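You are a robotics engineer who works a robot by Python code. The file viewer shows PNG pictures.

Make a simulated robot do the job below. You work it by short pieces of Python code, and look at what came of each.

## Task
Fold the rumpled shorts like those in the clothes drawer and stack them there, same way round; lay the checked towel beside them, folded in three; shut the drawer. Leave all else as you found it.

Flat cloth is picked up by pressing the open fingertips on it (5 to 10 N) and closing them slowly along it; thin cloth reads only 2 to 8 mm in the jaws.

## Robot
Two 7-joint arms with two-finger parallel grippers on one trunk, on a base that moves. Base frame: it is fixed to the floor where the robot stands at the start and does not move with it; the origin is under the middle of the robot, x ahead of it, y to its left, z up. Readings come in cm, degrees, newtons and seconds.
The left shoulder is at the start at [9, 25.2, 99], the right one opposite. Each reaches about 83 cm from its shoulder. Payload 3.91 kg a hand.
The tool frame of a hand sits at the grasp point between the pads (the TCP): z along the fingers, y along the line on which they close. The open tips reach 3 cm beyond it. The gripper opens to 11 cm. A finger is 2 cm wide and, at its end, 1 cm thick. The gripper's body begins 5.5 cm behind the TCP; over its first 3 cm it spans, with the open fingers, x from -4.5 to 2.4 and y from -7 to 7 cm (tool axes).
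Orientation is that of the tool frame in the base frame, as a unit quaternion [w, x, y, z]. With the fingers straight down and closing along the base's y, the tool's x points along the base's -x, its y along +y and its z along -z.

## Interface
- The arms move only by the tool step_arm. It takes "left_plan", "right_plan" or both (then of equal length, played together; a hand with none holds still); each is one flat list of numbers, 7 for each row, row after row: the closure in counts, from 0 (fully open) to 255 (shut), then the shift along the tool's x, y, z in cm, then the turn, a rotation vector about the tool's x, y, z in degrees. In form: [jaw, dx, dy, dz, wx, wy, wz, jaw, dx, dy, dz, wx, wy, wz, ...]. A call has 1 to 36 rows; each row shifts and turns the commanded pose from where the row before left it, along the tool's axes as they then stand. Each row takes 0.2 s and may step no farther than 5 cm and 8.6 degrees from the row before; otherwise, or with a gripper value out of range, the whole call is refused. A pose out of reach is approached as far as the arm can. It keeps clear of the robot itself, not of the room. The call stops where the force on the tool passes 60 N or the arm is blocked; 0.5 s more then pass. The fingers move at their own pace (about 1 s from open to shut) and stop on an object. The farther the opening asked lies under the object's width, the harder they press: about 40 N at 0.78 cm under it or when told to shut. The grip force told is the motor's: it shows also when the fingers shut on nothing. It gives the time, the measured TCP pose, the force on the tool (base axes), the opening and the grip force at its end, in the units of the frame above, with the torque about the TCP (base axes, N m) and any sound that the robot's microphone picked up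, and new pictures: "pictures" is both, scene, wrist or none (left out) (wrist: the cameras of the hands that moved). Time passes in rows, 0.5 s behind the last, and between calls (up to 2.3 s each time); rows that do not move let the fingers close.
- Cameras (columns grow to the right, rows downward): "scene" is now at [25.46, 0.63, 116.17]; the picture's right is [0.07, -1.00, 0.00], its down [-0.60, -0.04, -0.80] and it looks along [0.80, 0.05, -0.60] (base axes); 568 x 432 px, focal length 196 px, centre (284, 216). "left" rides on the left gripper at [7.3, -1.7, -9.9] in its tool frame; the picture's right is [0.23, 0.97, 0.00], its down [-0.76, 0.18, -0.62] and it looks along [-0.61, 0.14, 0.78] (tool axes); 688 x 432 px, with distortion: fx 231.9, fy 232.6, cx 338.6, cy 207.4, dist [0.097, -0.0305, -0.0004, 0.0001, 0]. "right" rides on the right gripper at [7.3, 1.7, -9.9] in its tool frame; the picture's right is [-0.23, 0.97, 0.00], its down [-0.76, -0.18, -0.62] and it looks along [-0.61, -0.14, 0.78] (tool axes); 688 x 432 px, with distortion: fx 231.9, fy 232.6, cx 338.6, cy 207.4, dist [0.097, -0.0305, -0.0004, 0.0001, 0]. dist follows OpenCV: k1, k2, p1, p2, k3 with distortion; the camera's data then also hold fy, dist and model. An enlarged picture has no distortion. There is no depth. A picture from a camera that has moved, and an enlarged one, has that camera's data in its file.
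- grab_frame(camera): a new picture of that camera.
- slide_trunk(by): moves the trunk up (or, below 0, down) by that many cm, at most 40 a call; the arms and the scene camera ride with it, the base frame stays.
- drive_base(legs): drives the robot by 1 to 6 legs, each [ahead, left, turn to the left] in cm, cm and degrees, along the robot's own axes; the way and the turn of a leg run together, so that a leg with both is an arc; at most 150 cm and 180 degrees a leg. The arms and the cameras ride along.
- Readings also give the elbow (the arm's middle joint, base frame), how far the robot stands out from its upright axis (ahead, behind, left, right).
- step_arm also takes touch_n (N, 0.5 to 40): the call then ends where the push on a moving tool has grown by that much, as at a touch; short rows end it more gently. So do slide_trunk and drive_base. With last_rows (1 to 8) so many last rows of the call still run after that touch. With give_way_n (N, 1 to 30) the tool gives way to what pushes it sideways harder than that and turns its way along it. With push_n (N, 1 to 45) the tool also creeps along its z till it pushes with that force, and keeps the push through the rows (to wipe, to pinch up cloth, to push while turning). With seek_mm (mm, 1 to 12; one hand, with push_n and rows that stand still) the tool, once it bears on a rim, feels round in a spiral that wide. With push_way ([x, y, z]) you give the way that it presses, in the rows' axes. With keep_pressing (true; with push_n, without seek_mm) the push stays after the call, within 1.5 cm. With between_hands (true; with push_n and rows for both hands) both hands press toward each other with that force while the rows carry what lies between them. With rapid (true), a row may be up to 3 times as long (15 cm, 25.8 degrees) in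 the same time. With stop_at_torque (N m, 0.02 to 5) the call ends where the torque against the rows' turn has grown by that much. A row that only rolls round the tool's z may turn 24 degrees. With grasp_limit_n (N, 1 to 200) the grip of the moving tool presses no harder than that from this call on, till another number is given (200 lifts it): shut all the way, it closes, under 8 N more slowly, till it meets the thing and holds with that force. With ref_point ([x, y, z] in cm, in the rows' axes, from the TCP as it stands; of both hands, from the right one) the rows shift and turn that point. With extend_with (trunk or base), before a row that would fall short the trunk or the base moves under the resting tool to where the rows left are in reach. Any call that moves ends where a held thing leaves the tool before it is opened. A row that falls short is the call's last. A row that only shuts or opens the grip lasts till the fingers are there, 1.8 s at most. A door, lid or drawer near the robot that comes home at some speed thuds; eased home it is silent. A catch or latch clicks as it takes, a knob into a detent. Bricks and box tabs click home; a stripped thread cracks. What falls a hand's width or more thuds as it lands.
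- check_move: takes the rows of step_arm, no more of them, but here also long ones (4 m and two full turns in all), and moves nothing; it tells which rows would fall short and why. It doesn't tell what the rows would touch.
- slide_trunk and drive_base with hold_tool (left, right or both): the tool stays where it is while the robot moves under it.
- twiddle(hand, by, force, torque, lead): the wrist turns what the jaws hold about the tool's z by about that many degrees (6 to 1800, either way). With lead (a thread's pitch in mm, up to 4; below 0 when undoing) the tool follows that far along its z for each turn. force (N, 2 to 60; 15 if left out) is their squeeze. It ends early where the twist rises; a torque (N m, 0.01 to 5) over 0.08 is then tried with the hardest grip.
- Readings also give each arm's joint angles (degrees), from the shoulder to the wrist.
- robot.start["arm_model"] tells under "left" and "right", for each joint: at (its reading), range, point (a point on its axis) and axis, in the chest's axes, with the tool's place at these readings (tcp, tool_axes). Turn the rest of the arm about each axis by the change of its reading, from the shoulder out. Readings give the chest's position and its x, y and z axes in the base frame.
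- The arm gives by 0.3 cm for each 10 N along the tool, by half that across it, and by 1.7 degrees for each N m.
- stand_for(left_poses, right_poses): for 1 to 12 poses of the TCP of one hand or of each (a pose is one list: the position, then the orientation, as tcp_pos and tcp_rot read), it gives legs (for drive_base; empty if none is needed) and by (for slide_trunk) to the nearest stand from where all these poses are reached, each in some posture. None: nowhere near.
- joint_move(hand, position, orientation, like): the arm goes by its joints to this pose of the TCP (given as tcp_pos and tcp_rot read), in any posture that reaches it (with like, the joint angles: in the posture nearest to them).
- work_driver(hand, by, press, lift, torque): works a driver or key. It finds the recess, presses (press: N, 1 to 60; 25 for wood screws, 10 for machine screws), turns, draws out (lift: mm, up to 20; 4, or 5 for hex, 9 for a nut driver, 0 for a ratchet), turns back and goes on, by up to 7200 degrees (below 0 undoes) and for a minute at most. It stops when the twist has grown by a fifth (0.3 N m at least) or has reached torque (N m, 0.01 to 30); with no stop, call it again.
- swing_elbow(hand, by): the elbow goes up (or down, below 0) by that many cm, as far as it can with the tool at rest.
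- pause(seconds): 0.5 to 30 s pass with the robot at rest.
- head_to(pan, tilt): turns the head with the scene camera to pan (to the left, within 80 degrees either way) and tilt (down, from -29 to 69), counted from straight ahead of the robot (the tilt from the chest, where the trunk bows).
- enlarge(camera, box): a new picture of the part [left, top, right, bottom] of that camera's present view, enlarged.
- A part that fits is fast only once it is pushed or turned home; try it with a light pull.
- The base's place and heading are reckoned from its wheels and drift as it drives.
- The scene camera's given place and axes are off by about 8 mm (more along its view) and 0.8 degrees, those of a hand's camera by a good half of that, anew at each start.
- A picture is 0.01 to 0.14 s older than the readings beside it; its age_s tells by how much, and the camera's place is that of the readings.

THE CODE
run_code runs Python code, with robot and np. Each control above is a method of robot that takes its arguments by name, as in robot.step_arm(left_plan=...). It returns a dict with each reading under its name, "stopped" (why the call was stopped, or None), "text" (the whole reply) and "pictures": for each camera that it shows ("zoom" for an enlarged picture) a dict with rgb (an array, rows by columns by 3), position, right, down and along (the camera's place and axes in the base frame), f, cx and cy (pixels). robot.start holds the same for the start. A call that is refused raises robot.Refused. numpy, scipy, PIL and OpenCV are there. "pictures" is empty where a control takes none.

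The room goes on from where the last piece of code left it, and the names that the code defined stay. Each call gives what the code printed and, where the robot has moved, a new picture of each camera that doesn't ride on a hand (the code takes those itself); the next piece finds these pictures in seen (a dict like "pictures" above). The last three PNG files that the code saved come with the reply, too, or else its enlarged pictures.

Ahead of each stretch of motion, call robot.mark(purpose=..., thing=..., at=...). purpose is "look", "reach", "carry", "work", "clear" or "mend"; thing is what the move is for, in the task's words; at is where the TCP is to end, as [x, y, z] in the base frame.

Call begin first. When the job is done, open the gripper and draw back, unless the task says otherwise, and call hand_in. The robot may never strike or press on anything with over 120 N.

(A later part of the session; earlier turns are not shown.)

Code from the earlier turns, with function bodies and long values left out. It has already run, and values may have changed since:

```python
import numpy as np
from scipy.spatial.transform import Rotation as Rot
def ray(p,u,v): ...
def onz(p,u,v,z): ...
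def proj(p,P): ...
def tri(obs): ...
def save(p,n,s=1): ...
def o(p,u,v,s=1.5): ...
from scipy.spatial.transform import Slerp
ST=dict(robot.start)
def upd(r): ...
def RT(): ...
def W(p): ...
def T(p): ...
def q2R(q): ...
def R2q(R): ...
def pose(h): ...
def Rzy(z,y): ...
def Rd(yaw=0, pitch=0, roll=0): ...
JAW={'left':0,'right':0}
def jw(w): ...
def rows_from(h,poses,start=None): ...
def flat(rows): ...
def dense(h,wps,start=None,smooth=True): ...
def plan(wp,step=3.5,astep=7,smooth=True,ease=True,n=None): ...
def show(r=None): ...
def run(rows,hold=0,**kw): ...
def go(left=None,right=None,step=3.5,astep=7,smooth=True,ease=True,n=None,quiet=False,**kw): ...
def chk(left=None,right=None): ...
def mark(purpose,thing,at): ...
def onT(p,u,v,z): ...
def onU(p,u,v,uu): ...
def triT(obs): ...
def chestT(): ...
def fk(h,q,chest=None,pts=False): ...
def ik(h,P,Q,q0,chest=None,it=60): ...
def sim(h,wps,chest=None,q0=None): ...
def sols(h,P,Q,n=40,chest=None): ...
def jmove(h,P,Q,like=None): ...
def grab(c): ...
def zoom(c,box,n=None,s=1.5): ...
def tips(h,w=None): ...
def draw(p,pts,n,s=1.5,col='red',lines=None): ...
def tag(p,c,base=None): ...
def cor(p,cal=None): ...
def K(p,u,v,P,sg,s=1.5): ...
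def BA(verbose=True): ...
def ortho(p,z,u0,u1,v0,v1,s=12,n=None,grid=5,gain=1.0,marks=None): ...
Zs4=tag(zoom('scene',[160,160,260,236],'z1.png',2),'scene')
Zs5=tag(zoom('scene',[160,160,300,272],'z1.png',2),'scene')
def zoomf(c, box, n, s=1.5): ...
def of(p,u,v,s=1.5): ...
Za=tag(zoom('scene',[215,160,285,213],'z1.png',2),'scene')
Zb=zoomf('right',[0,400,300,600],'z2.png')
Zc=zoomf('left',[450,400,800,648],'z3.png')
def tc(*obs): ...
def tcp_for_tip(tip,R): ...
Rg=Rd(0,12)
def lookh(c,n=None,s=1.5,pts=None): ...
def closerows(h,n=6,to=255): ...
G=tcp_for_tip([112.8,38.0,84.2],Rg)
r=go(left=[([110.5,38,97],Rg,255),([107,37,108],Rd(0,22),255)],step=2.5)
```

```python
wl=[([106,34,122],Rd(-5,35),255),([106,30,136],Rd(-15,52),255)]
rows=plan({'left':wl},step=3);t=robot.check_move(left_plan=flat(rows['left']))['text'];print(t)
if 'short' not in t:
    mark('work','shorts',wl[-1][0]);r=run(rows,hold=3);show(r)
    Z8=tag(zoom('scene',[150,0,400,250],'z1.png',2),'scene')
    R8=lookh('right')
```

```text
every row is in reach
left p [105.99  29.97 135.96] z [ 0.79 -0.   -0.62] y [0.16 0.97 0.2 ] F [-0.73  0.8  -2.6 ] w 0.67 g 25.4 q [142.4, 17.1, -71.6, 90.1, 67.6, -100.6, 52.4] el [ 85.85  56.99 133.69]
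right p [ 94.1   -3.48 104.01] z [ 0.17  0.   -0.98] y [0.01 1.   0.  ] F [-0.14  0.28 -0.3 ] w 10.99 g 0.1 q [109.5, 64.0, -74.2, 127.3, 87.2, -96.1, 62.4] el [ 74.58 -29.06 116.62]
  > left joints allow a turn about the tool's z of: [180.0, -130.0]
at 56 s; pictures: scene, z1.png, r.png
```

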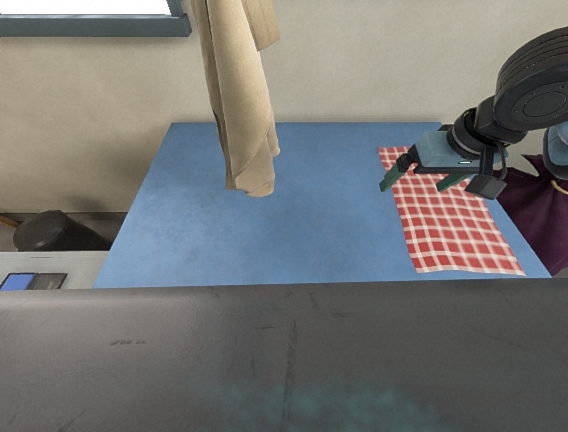

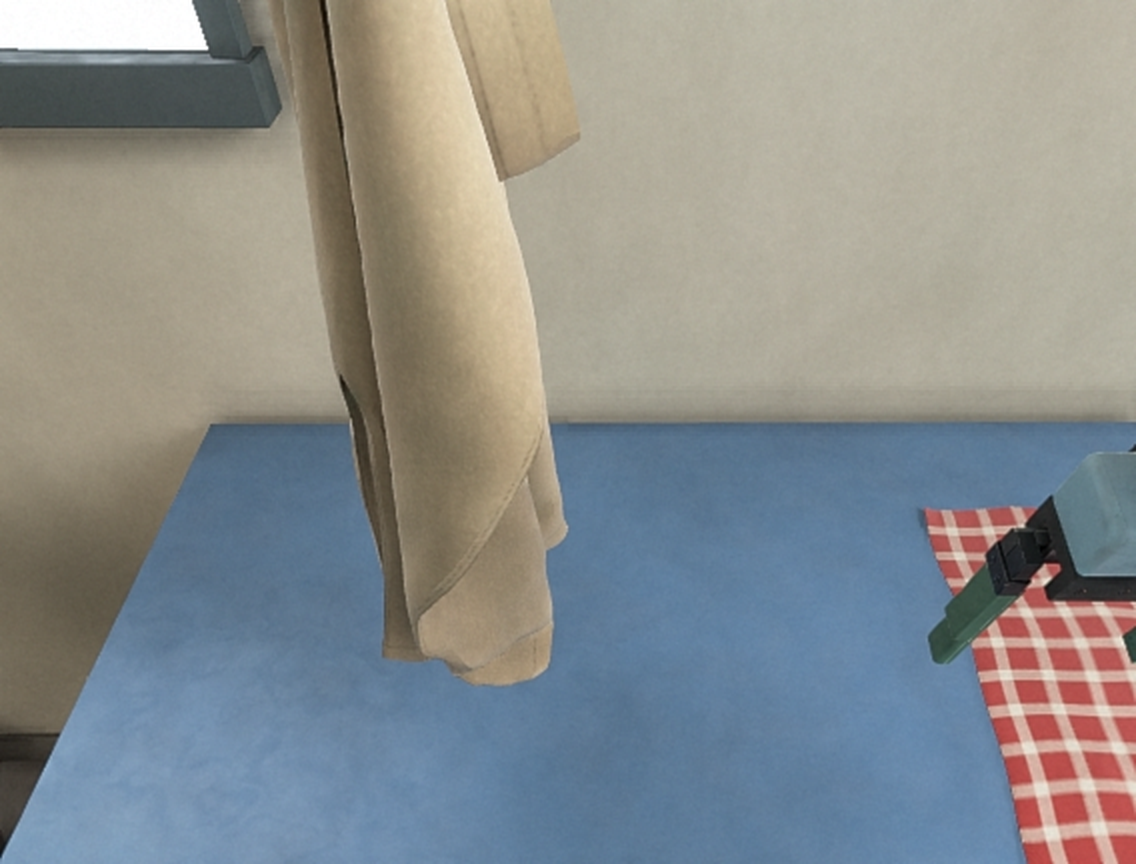

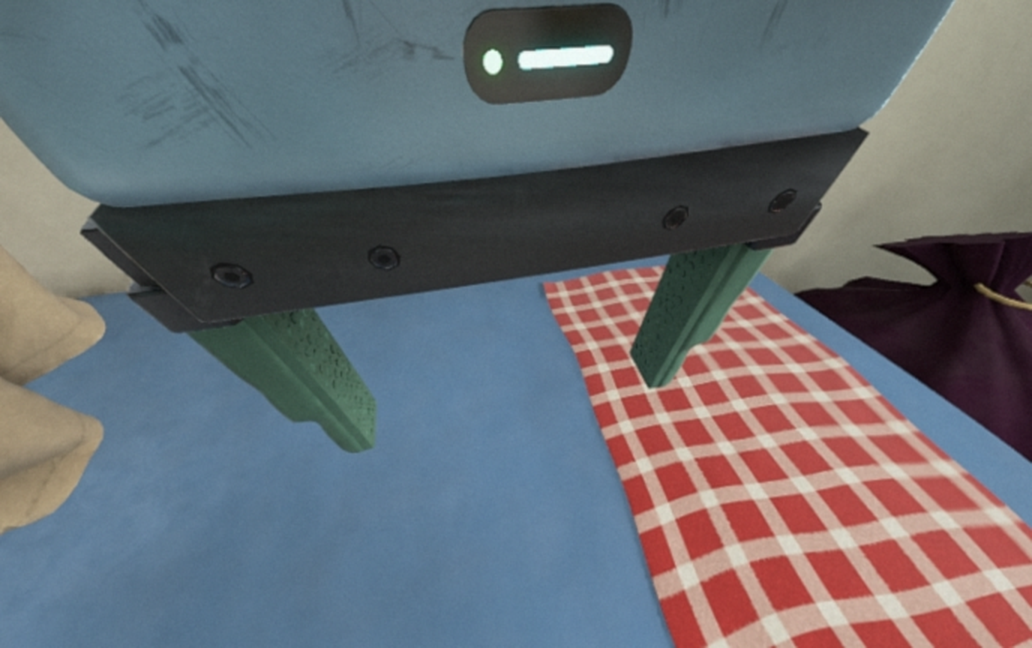

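```python
mark('look','shorts',[106,30,136])
r=upd(robot.head_to(pan=0,tilt=32));S9=tag(r['pictures']['scene'],'scene')
Z9=tag(zoom('scene',[170,40,350,200],'z1.png',2),'scene')
L9=lookh('left')
```

```text
at 58 s; pictures: scene, z1.png, l.png
```

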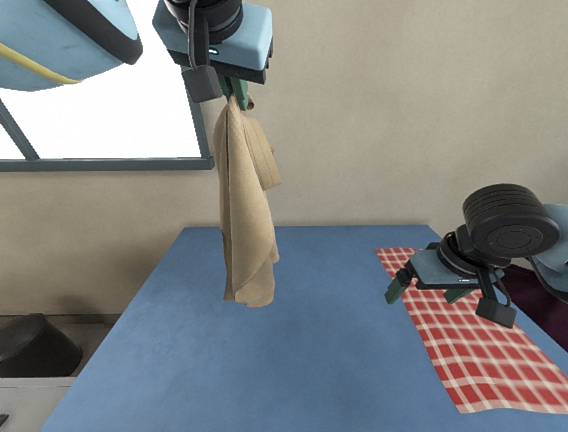

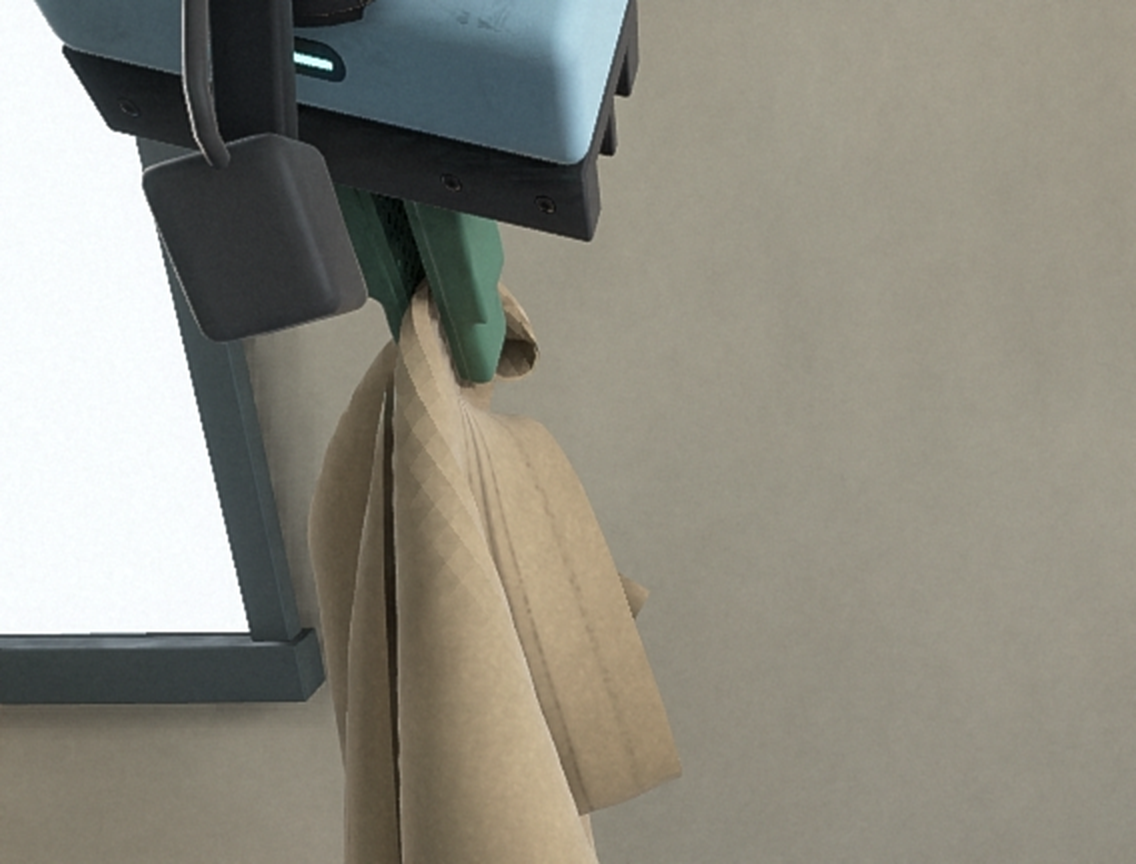

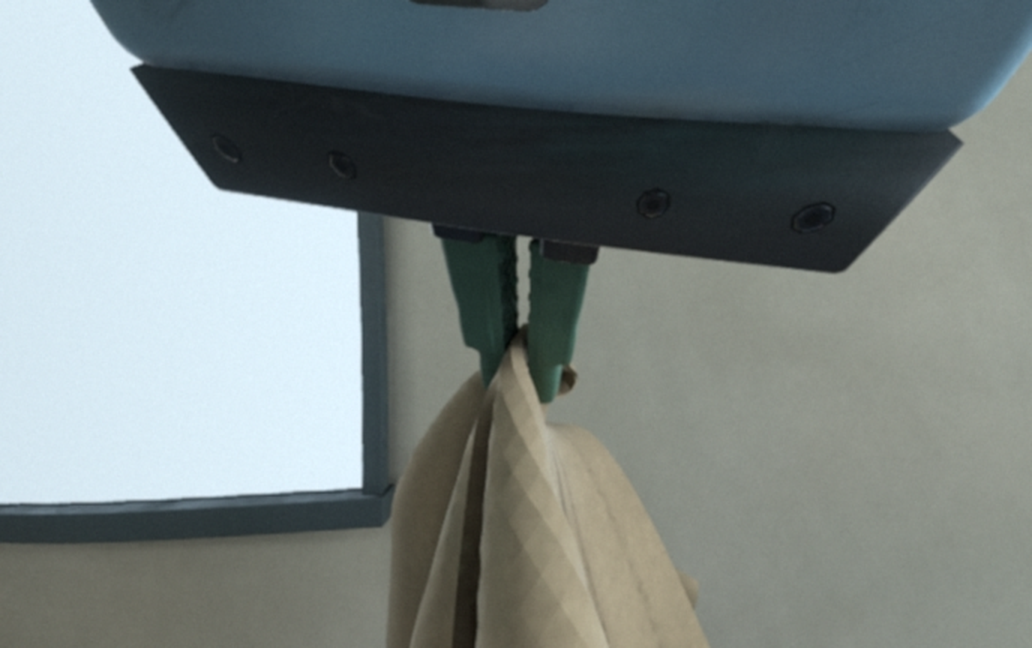

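```python
c9=cor(Z9)
print('far corner',tc(o(Z9,649,595,2),(L9,688-698/1.5,432-588/1.5)))
print('band shoulder',tc(o(Z9,540,424,2),(L9,688-588/1.5,432-432/1.5)))
for uu in(100,103,106,109):print(uu,onU(c9,682/2,773/2,uu),onU(c9,582/2,815/2,uu))
def Rside(sg,fwd=0,down=0):
    # fingers point sideways (sg=+1: to the left), closing along u; fwd/down: lean of the fingers
    z=np.array([np.sin(np.radians(fwd))*np.cos(np.radians(down)),sg*np.cos(np.radians(fwd))*np.cos(np.radians(down)),-np.sin(np.radians(down))])
    return Rzy(z,[-sg*np.cos(np.radians(fwd)),np.sin(np.radians(fwd)),0])
Rs=Rside(1,15,0);print(Rs.as_matrix(),Rd(90).as_matrix())
sim('right',[([98,0,112],Slerp([0,1],Rot.concatenate([pose('right')[1],Rs]))(0.5)),([100,10,119],Rs),([103,22,119],Rs),([103,15,135],Rside(1,15,40)),([103,8,130],Rd(90,20))])
chk(right=[([100,10,119],Rs),([103,22,119],Rs)])
```

```text
far corner (array([106.27,  24.27, 127.16]), array([0.01, 0.01]))
band shoulder (array([107.47,  27.5 , 132.02]), array([0.02, 0.02]))
100 [100.    23.31 123.68] [100.    26.29 122.37]
103 [103.    23.28 122.38] [103.    26.58 120.93]
106 [106.    23.26 121.08] [106.    26.87 119.49]
109 [109.    23.24 119.78] [109.    27.16 118.06]
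[[ 0.   -0.97  0.26]
 [ 0.    0.26  0.97]
 [-1.    0.    0.  ]] [[-0. -1.  0.]
 [-1.  0.  0.]
 [-0.  0. -1.]]
   [ 98.   0. 112.] [100.  78. -62. 128.  96. -52.  20.] 0.0 el [ 67.11 -32.37 116.17]
   [100.  10. 119.] [ 78.  59. -43. 117. 134. -33. -48.] 0.0 el [ 73.97 -28.03 108.05]
   [103.  22. 119.] [ 97.  44. -65. 112. 118. -19. -33.] 0.0 el [ 82.47 -21.69 110.8 ]
   [103.  15. 135.] [137.  37. -71.  84. 124. -76. -16.] 0.0 el [ 82.9  -18.23 129.37]
   [103.   8. 130.] [ 151.   32.  -89.   87.  104. -101.  -33.] 0.0 el [ 81.1  -15.55 135.17]
every row is in reach
at 59 s; pictures: scene
```

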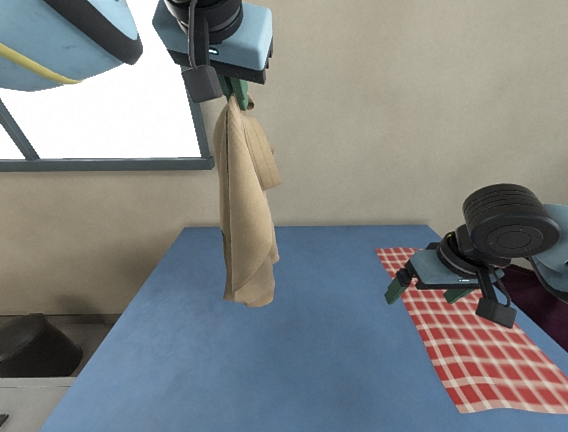

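```python
Rs=Rside(1,10,0)
mark('reach','shorts waist corner',[104,24,121])
go(right=[([102,9,121],Rs,jw(5))],step=4,astep=8)
R10=tag(grab('right'),'right');save(R10,'r.png',1.5)
Z10=tag(zoom('scene',[170,40,350,200],'z1.png',2),'scene')
```

```text
left p [105.96  29.95 135.99] z [ 0.79 -0.   -0.62] y [0.16 0.97 0.2 ] F [-0.26  0.37 -2.5 ] w 0.67 g 25.7 q [142.7, 17.1, -71.5, 89.9, 67.7, -100.7, 52.4] el [ 85.85  56.98 133.59]
right p [101.89   8.97 121.01] z [0.17 0.98 0.  ] y [-0.98  0.17  0.  ] F [ 0.87  0.23 -0.5 ] w 4.88 g 0.0 q [83.0, 55.6, -42.5, 108.5, 140.2, -43.4, -51.9] el [ 76.16 -26.81 108.41]
  > right joints allow a turn about the tool's z of: [240.0, -140.0]
at 64 s; pictures: scene, r.png, z1.png
```

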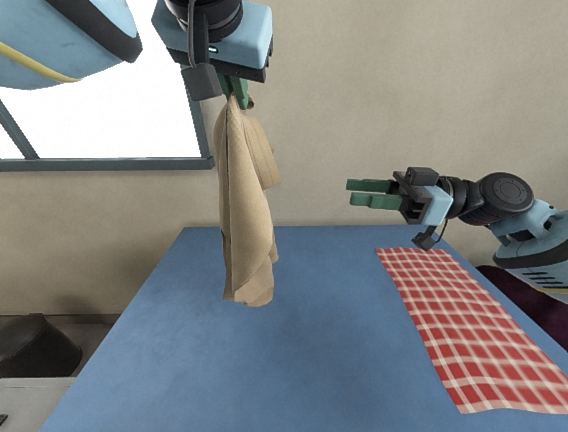

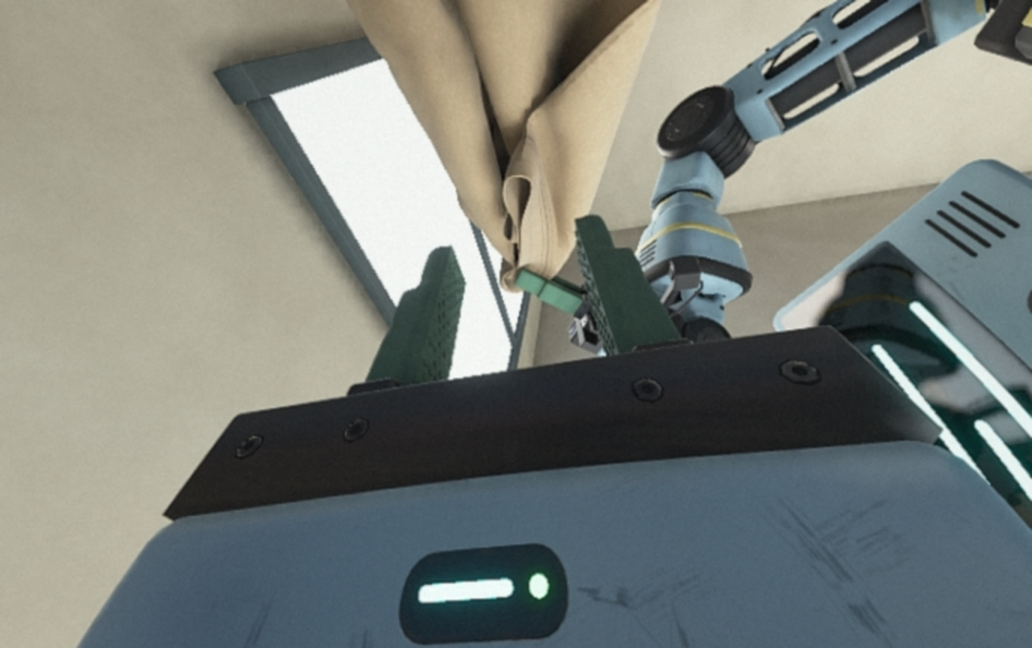

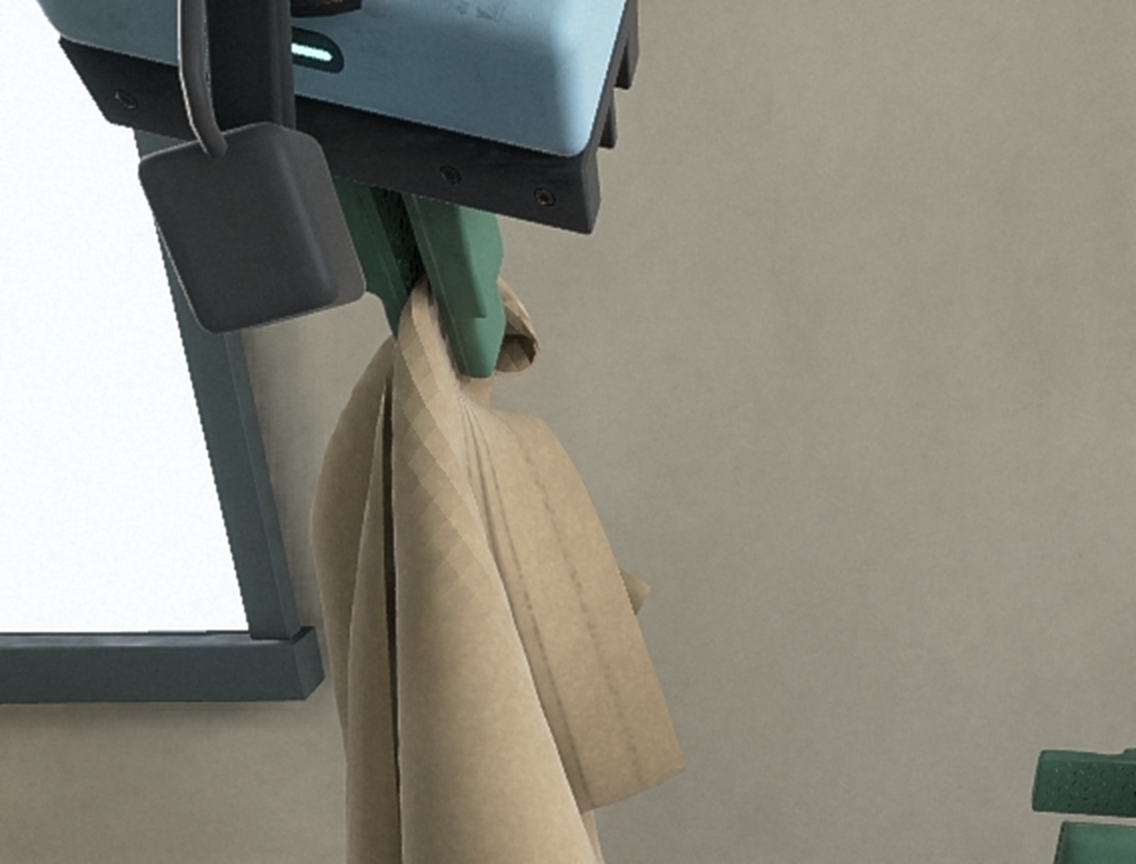

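```python
ZR10=tag(zoom('right',[280,70,420,205],'z1.png',2),'right')
c10=cor(Z10)
def rayline(p,u,v,us): return W(np.array([onU(p,u,v,x) for x in us]))
us=np.arange(100,117,2.)
draw(cor(ZR10),np.vstack([rayline(c10,684/2,769/2,us),rayline(c10,651/2,588/2,us)]),'z2.png',2)
```

```text
at 64 s; pictures: z1.png, z2.png
```

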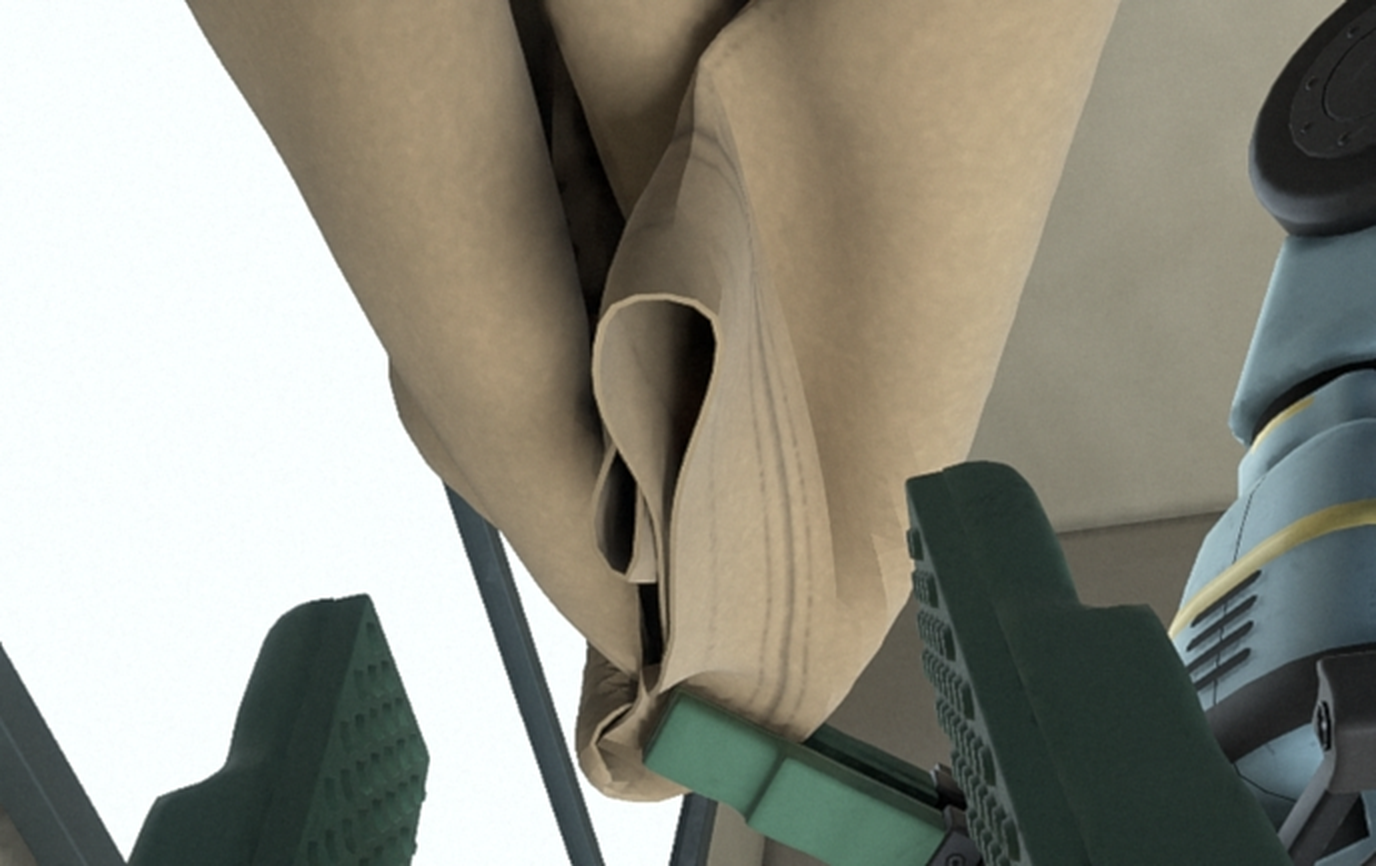

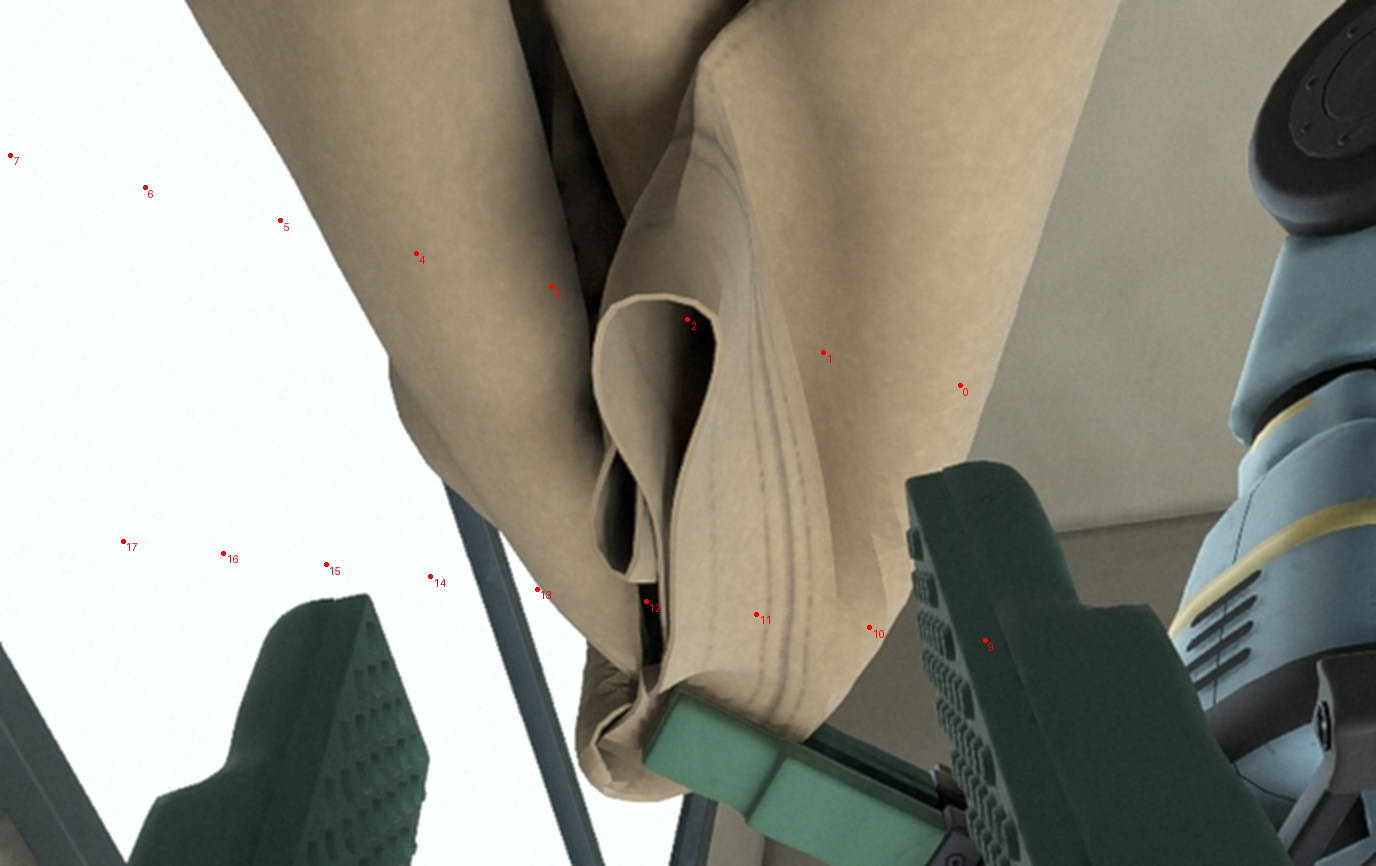

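```python
print(tc(o(Z10,684,769,2),o(ZR10,668,297,2)),tc(o(Z10,583,811,2),o(ZR10,715,135,2)))
Rs=Rside(1,5,0)
G=tcp_for_tip([104.5,26.7,122.5],Rs)
mark('reach','shorts waist corner',G)
go(right=[([103.7,17,122.5],Rs,jw(3.8)),(G,Rs,jw(3.8))],step=2)
ZR11=tag(zoom('right',[260,90,440,250],'z1.png',1.5),'right')
Z11=tag(zoom('scene',[220,120,340,220],'z2.png',1.5),'scene')
```

```text
(array([104.3 ,  23.25, 121.73]), array([0.13, 0.13])) (array([103.77,  26.66, 120.42]), array([0.18, 0.18]))
left p [105.99  29.97 135.95] z [ 0.79 -0.   -0.62] y [0.16 0.97 0.2 ] F [-0.54  0.22 -2.7 ] w 0.67 g 25.4 q [142.4, 17.2, -71.6, 90.1, 67.6, -100.6, 52.5] el [ 85.85  56.98 133.69]
right p [104.31  23.81 122.45] z [ 0.09  1.   -0.  ] y [-1.    0.09  0.  ] F [ 0.94  0.45 -0.4 ] w 3.81 g 0.1 q [95.7, 34.7, -55.9, 100.3, 127.8, -36.0, -42.9] el [ 85.37 -17.41 109.9 ]
  > right joints allow a turn about the tool's z of: [240.0, -140.0]
at 66 s; pictures: scene, z1.png, z2.png
```

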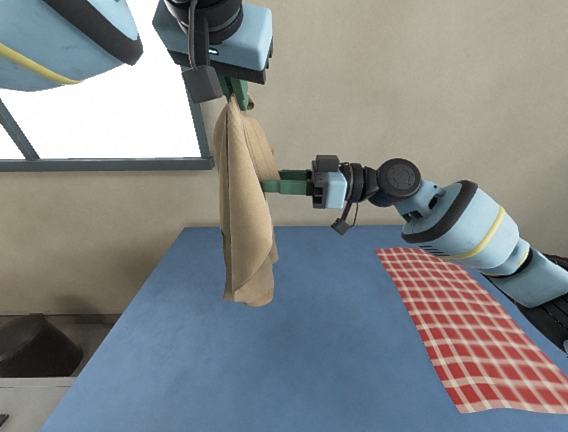

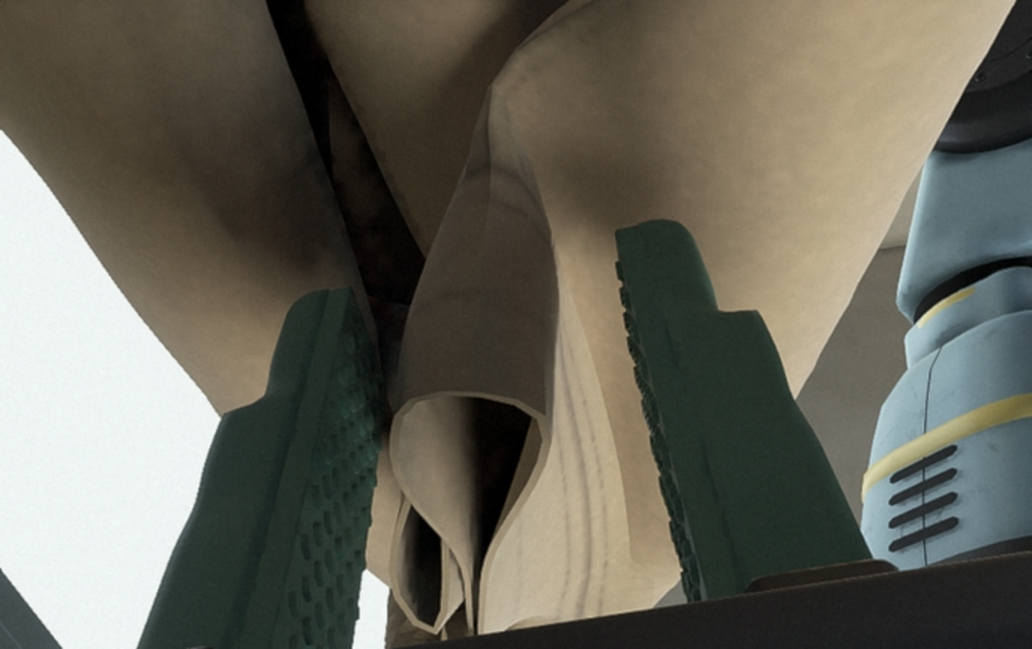

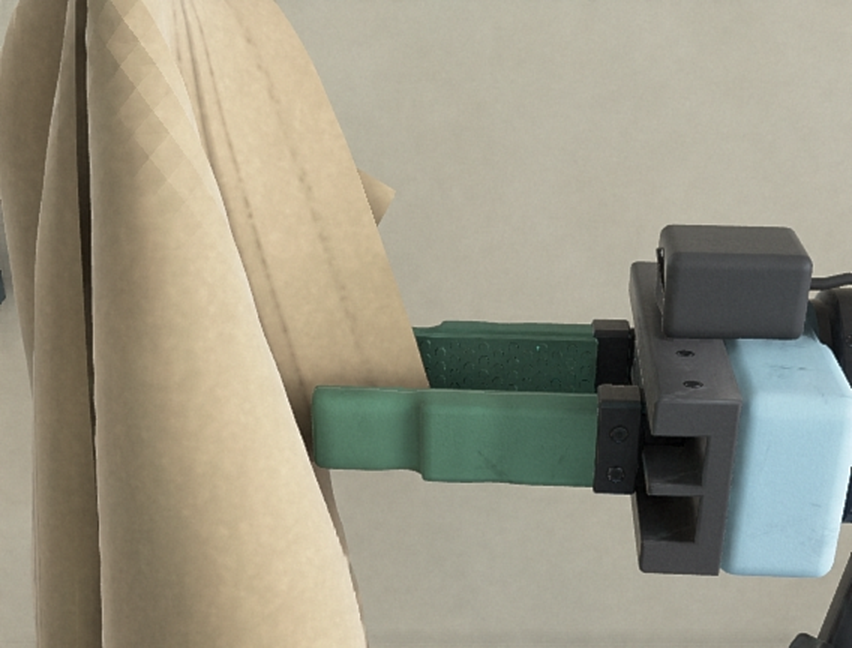

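```python
r=run({'right':closerows('right',3)});show(r)
Rr=Rside(1,15,55)
wr=[([104.3,19.5,125.5],Rside(1,8,20),255),([104.5,15.5,132],Rr,255)]
rows=plan({'right':wr},step=2.5,astep=6);t=robot.check_move(right_plan=flat(rows['right']))['text'];print(t)
if 'short' not in t and ST['right_gripper_width']>0.1:
    mark('work','shorts',wr[-1][0]);r=run(rows,touch_n=8);show(r)
    Z12=tag(zoom('scene',[170,40,370,310],'z1.png',2),'scene')
```

```text
left p [105.99  29.97 135.95] z [ 0.79 -0.   -0.62] y [0.16 0.97 0.2 ] F [-0.47  0.43 -2.6 ] w 0.67 g 25.4 q [142.4, 17.2, -71.6, 90.1, 67.6, -100.6, 52.5] el [ 85.85  56.98 133.69]
right p [104.3   23.78 122.41] z [ 0.09  1.   -0.  ] y [-1.    0.09  0.  ] F [ 0.76  0.32 -0.6 ] w 0.37 g 6.1 q [95.4, 34.6, -55.7, 100.1, 127.9, -36.4, -43.2] el [ 85.35 -17.31 109.78]
  > right joints allow a turn about the tool's z of: [240.0, -140.0]
every row is in reach
left p [105.92  29.74 135.92] z [ 0.79 -0.01 -0.62] y [0.16 0.97 0.2 ] F [-1.14 -5.84 -3.9 ] w 0.67 g 25.7 q [142.4, 17.0, -71.5, 90.1, 67.7, -100.4, 52.7] el [ 85.86  56.87 133.6 ]
right p [104.36  15.68 132.15] z [ 0.15  0.55 -0.82] y [-0.97  0.26 -0.01] F [1.1  6.74 1.1 ] w 0.37 g 6.2 q [139.1, 29.5, -74.4, 76.8, 119.0, -88.0, -17.0] el [ 84.51 -14.44 130.89]
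  > right joints allow a turn about the tool's z of: [210.0, -160.0]
at 78 s; pictures: scene, z1.png
```

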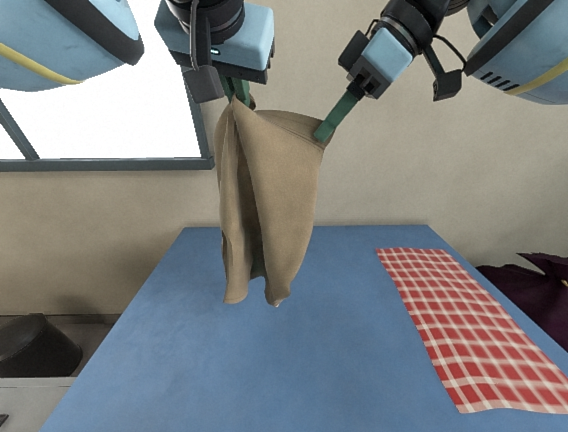

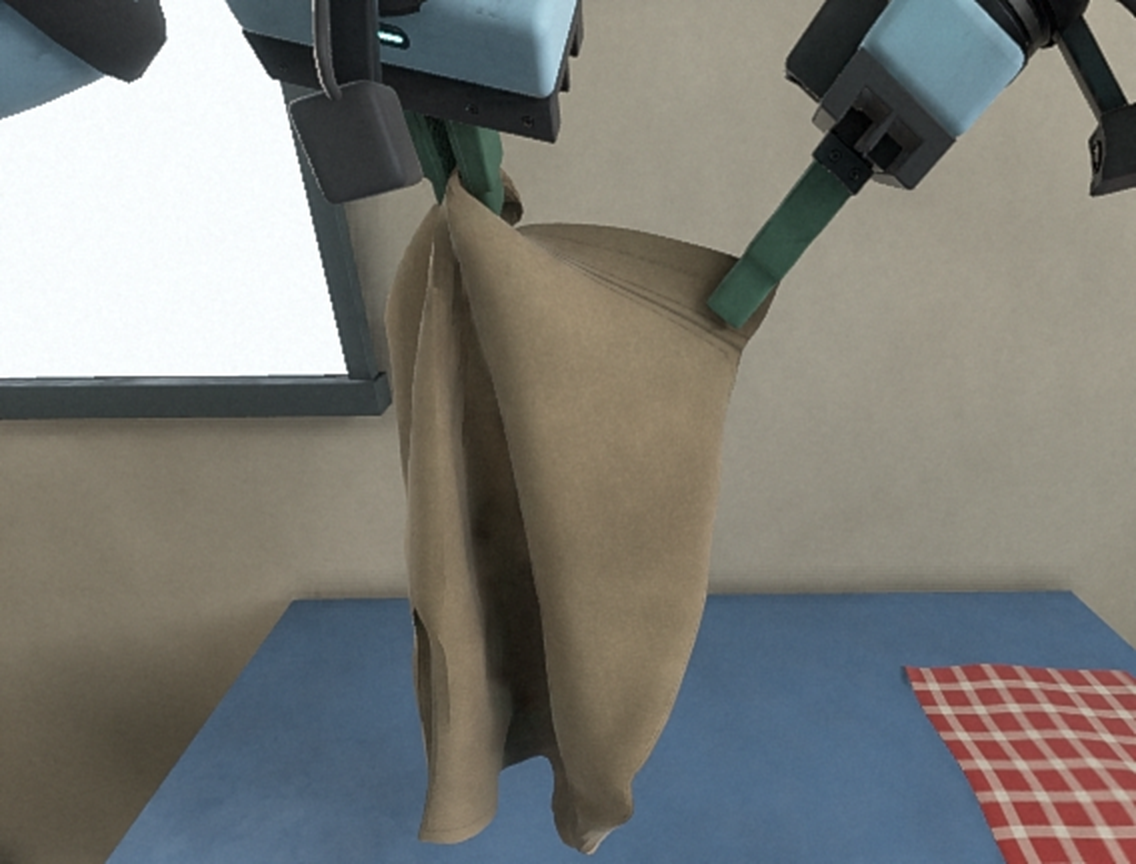

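```python
pl,Rl=pose('left')
Rsl=Rside(-1,12,10)
SL=Slerp([0,1],Rot.concatenate([Rl,Rsl]))
wl=[([106,28.5,132.5],Rl,255)]
w2l=[([106,28.5,132.5],Rl,jw(4.5))]
w3l=[([102,34,134],SL(0.1),jw(5)),([100,42,125],SL(0.5),jw(5)),([101,42,112],Rsl,jw(5))]
w3r=[([104.5,16,133],Rr,255),([104.3,18,136],Rside(1,15,60),255),([104,19,138],Rside(1,15,62),255)]
rows=plan({'left':w3l,'right':w3r},step=4,astep=8)
t=robot.check_move(left_plan=flat(rows['left']),right_plan=flat(rows['right']))['text'];print(t)
if 'short' not in t:
    mark('clear','shorts',wl[-1][0])
    rows=plan({'left':wl},step=2);rows['left']+=[[jw(4.5),0,0,0,0,0,0]]*2
    r=run(rows);show(r)
    mark('reach','shorts other waist corner',w3l[-1][0])
    r=go(left=w3l,right=w3r,step=4,astep=8,hold=3)
    Z13=tag(zoom('scene',[170,60,400,330],'z1.png',2),'scene')
    L13=tag(grab('left'),'left');save(L13,'l.png',1.5)
```

```text
every row is in reach
left p [106.07  28.76 132.54] z [ 0.79 -0.   -0.62] y [0.16 0.97 0.2 ] F [-0.8   0.59  0.4 ] w 4.44 g 0.0 q [139.2, 16.9, -72.8, 94.2, 65.2, -100.0, 56.6] el [ 86.78  56.83 131.98]
right p [104.43  15.48 132.  ] z [ 0.15  0.55 -0.82] y [-0.97  0.26 -0.01] F [ 0.3   0.04 -2.2 ] w 0.37 g 5.4 q [139.0, 29.6, -74.5, 76.7, 118.9, -88.2, -17.1] el [ 84.51 -14.42 130.79]
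  > left joints allow a turn about the tool's z of: [230.0, -120.0]
left p [100.96  42.01 112.02] z [ 0.21 -0.96 -0.17] y [0.98 0.21 0.  ] F [-0.3  -0.04  0.1 ] w 4.85 g 0.0 q [74.5, 61.4, -44.1, 112.5, 133.2, -43.6, -54.1] el [ 73.02  78.2  107.4 ]
right p [104.05  18.96 138.02] z [ 0.12  0.46 -0.88] y [-0.97  0.26  0.  ] F [ 0.4   0.06 -2.9 ] w 0.37 g 5.8 q [147.0, 15.7, -74.7, 56.8, 119.1, -100.2, -19.1] el [ 84.45  -6.76 135.71]
  > left joints allow a turn about the tool's z of: [130.0, -250.0]
  > right joints allow a turn about the tool's z of: [210.0, -150.0]
at 84 s; pictures: scene, z1.png, l.png
```

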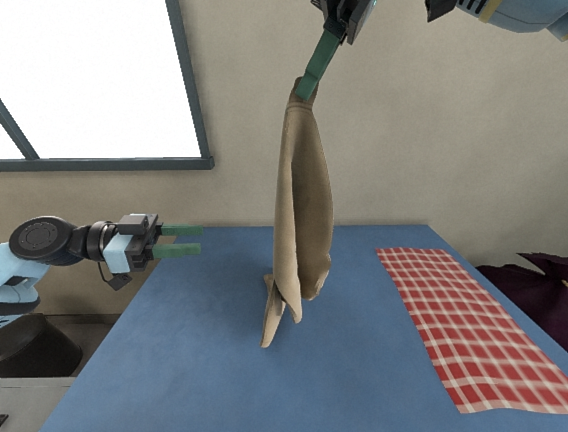

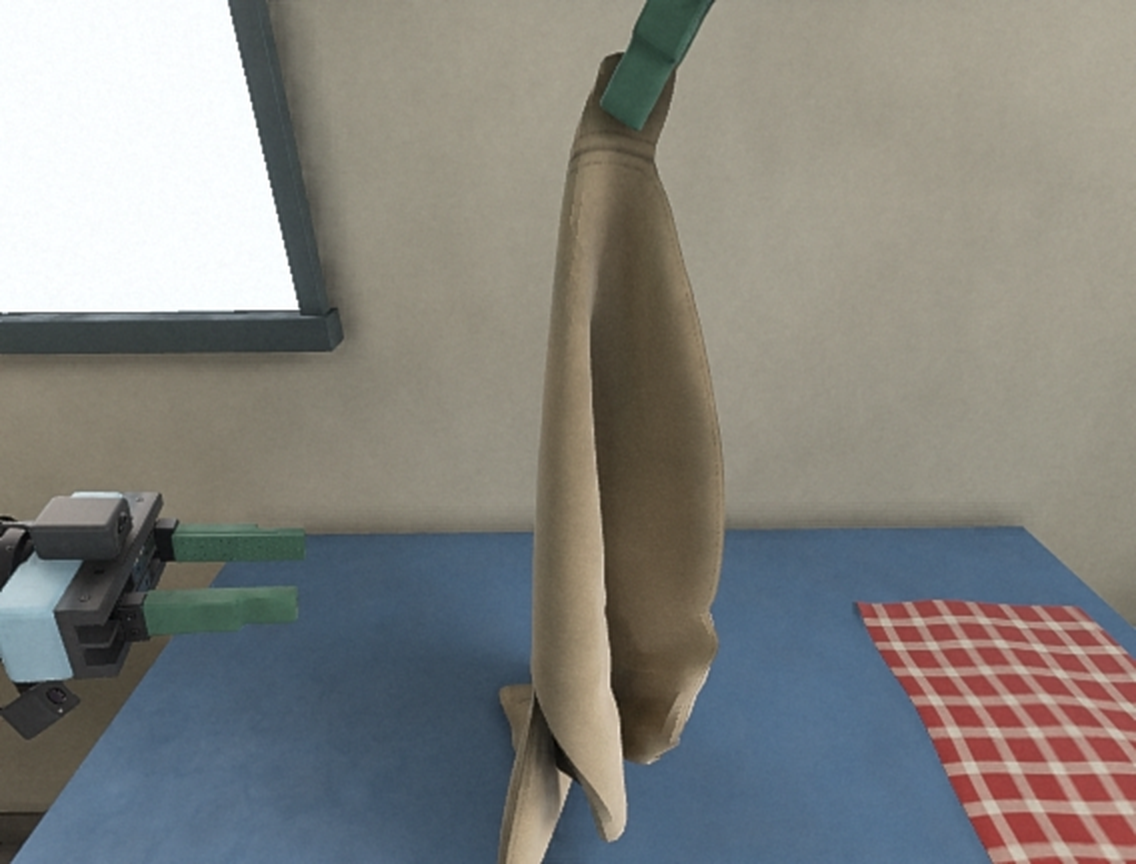

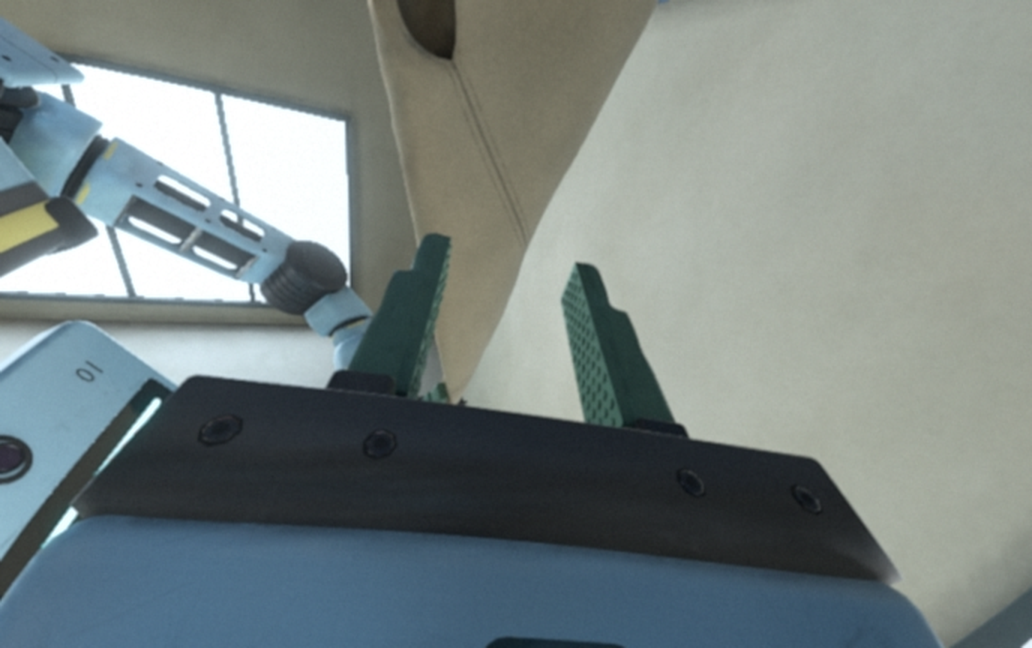

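```python
R13=tag(grab('right'),'right');save(R13,'r.png',1.5)
ZR13=tag(zoom('right',[230,0,460,200],'z2.png',1.8),'right')
Z13b=tag(zoom('scene',[230,225,370,355],'z1.png',2),'scene')
print(T(R13['position']),T(R13['along']),T(R13['right']),T(R13['down']))
```

```text
[ 99.6    8.69 143.28] [ 0.37  0.84 -0.4 ] [-0.89  0.45  0.11] [0.27 0.32 0.91]
at 87 s; pictures: r.png, z2.png, z1.png
```

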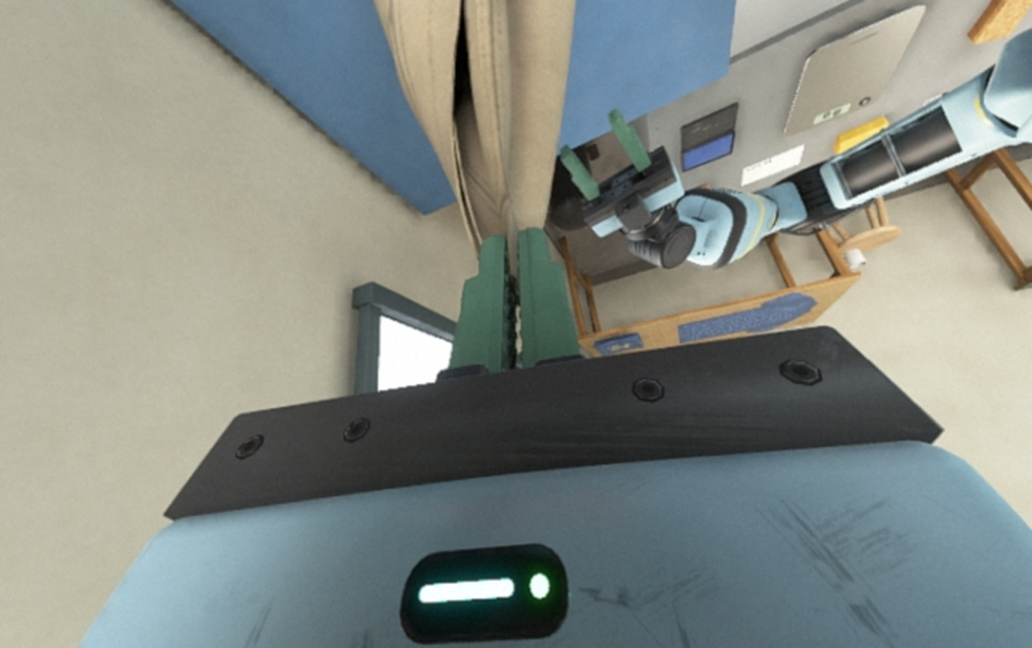

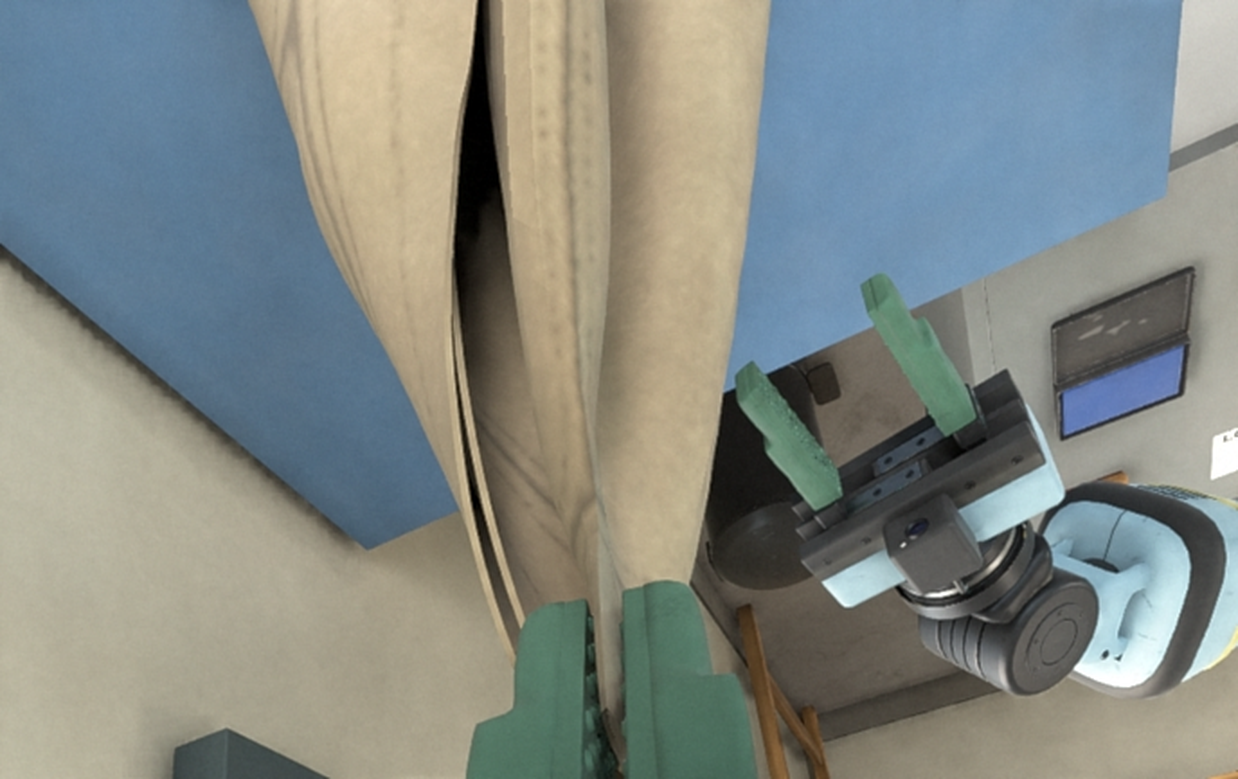

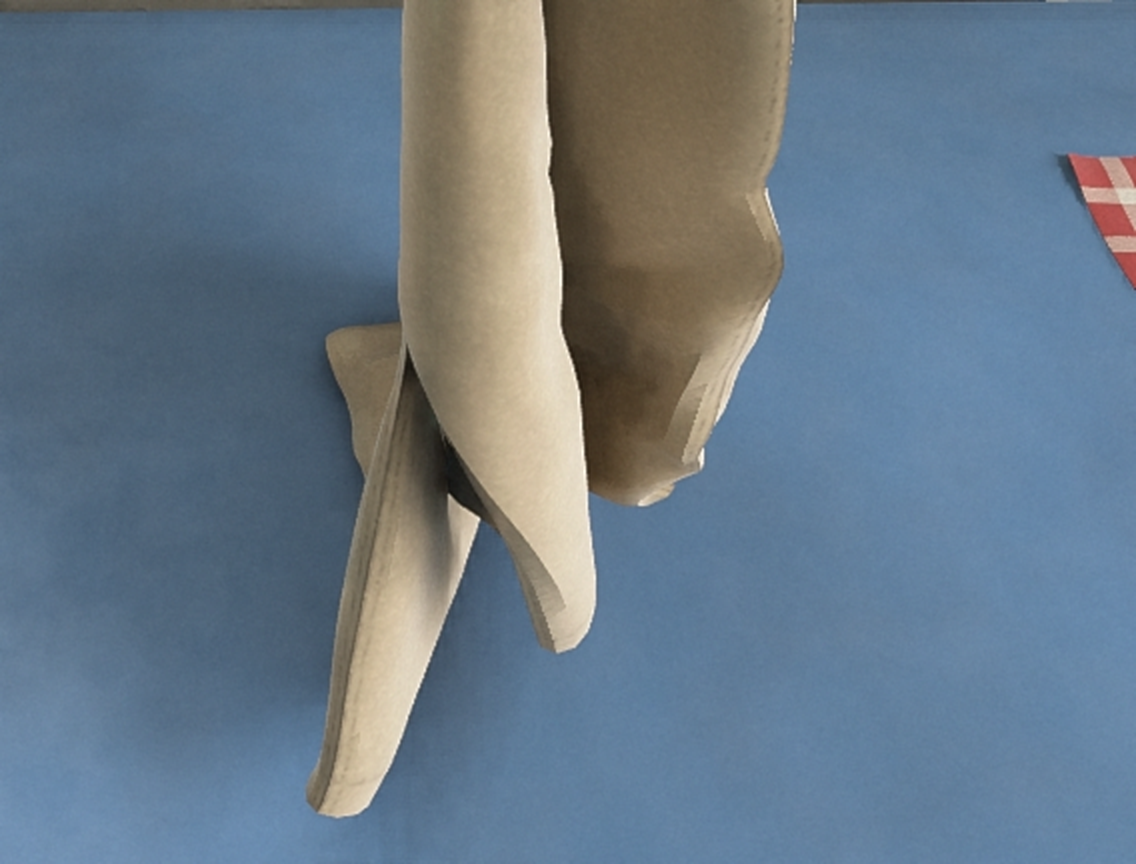

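```python
pr,Rr0=pose('right')
Rr1=Rd(175,48)
SR=Slerp([0,1],Rot.concatenate([Rr0,Rr1]))
wr=[([105,20,142],SR(0.5),255),([106,21,144],Rr1,255)]
sim('right',[(w[0],w[1]) for w in wr])
rows=plan({'right':wr},step=2.5,astep=6);t=robot.check_move(right_plan=flat(rows['right']))['text'];print(t)
if 'short' not in t:
    mark('work','shorts',wr[-1][0]);r=run(rows,hold=4);show(r)
    Z14=tag(zoom('scene',[170,50,400,330],'z1.png',2),'scene')
    L14=tag(grab('left'),'left');save(L14,'l.png',1.5)
```

```text
[105.  20. 142.] [ 158.    2.  -83.   43.  104. -108.  -78.] 0.0 el [ 81.25   1.19 140.42]
   [106.  21. 144.] [ 158.    9.  -82.   67.   84.  -95. -118.] 0.0 el [ 80.86  -3.   140.73]
every row is in reach
left p [100.99  42.01 112.  ] z [ 0.21 -0.96 -0.17] y [0.98 0.21 0.  ] F [-0.27 -0.24  0.1 ] w 4.85 g 0.1 q [74.3, 61.3, -44.2, 112.4, 133.1, -43.6, -54.3] el [ 73.05  78.11 107.51]
right p [106.02  20.98 144.02] z [ 0.74 -0.   -0.67] y [-0.06 -1.   -0.06] F [ 0.51 -0.02 -2.8 ] w 0.41 g 6.1 q [159.7, 9.6, -85.1, 66.9, 86.8, -93.5, -118.0] el [ 80.25  -3.13 141.3 ]
  > right joints allow a turn about the tool's z of: [290.0, -50.0]
at 94 s; pictures: scene, z1.png, l.png
```

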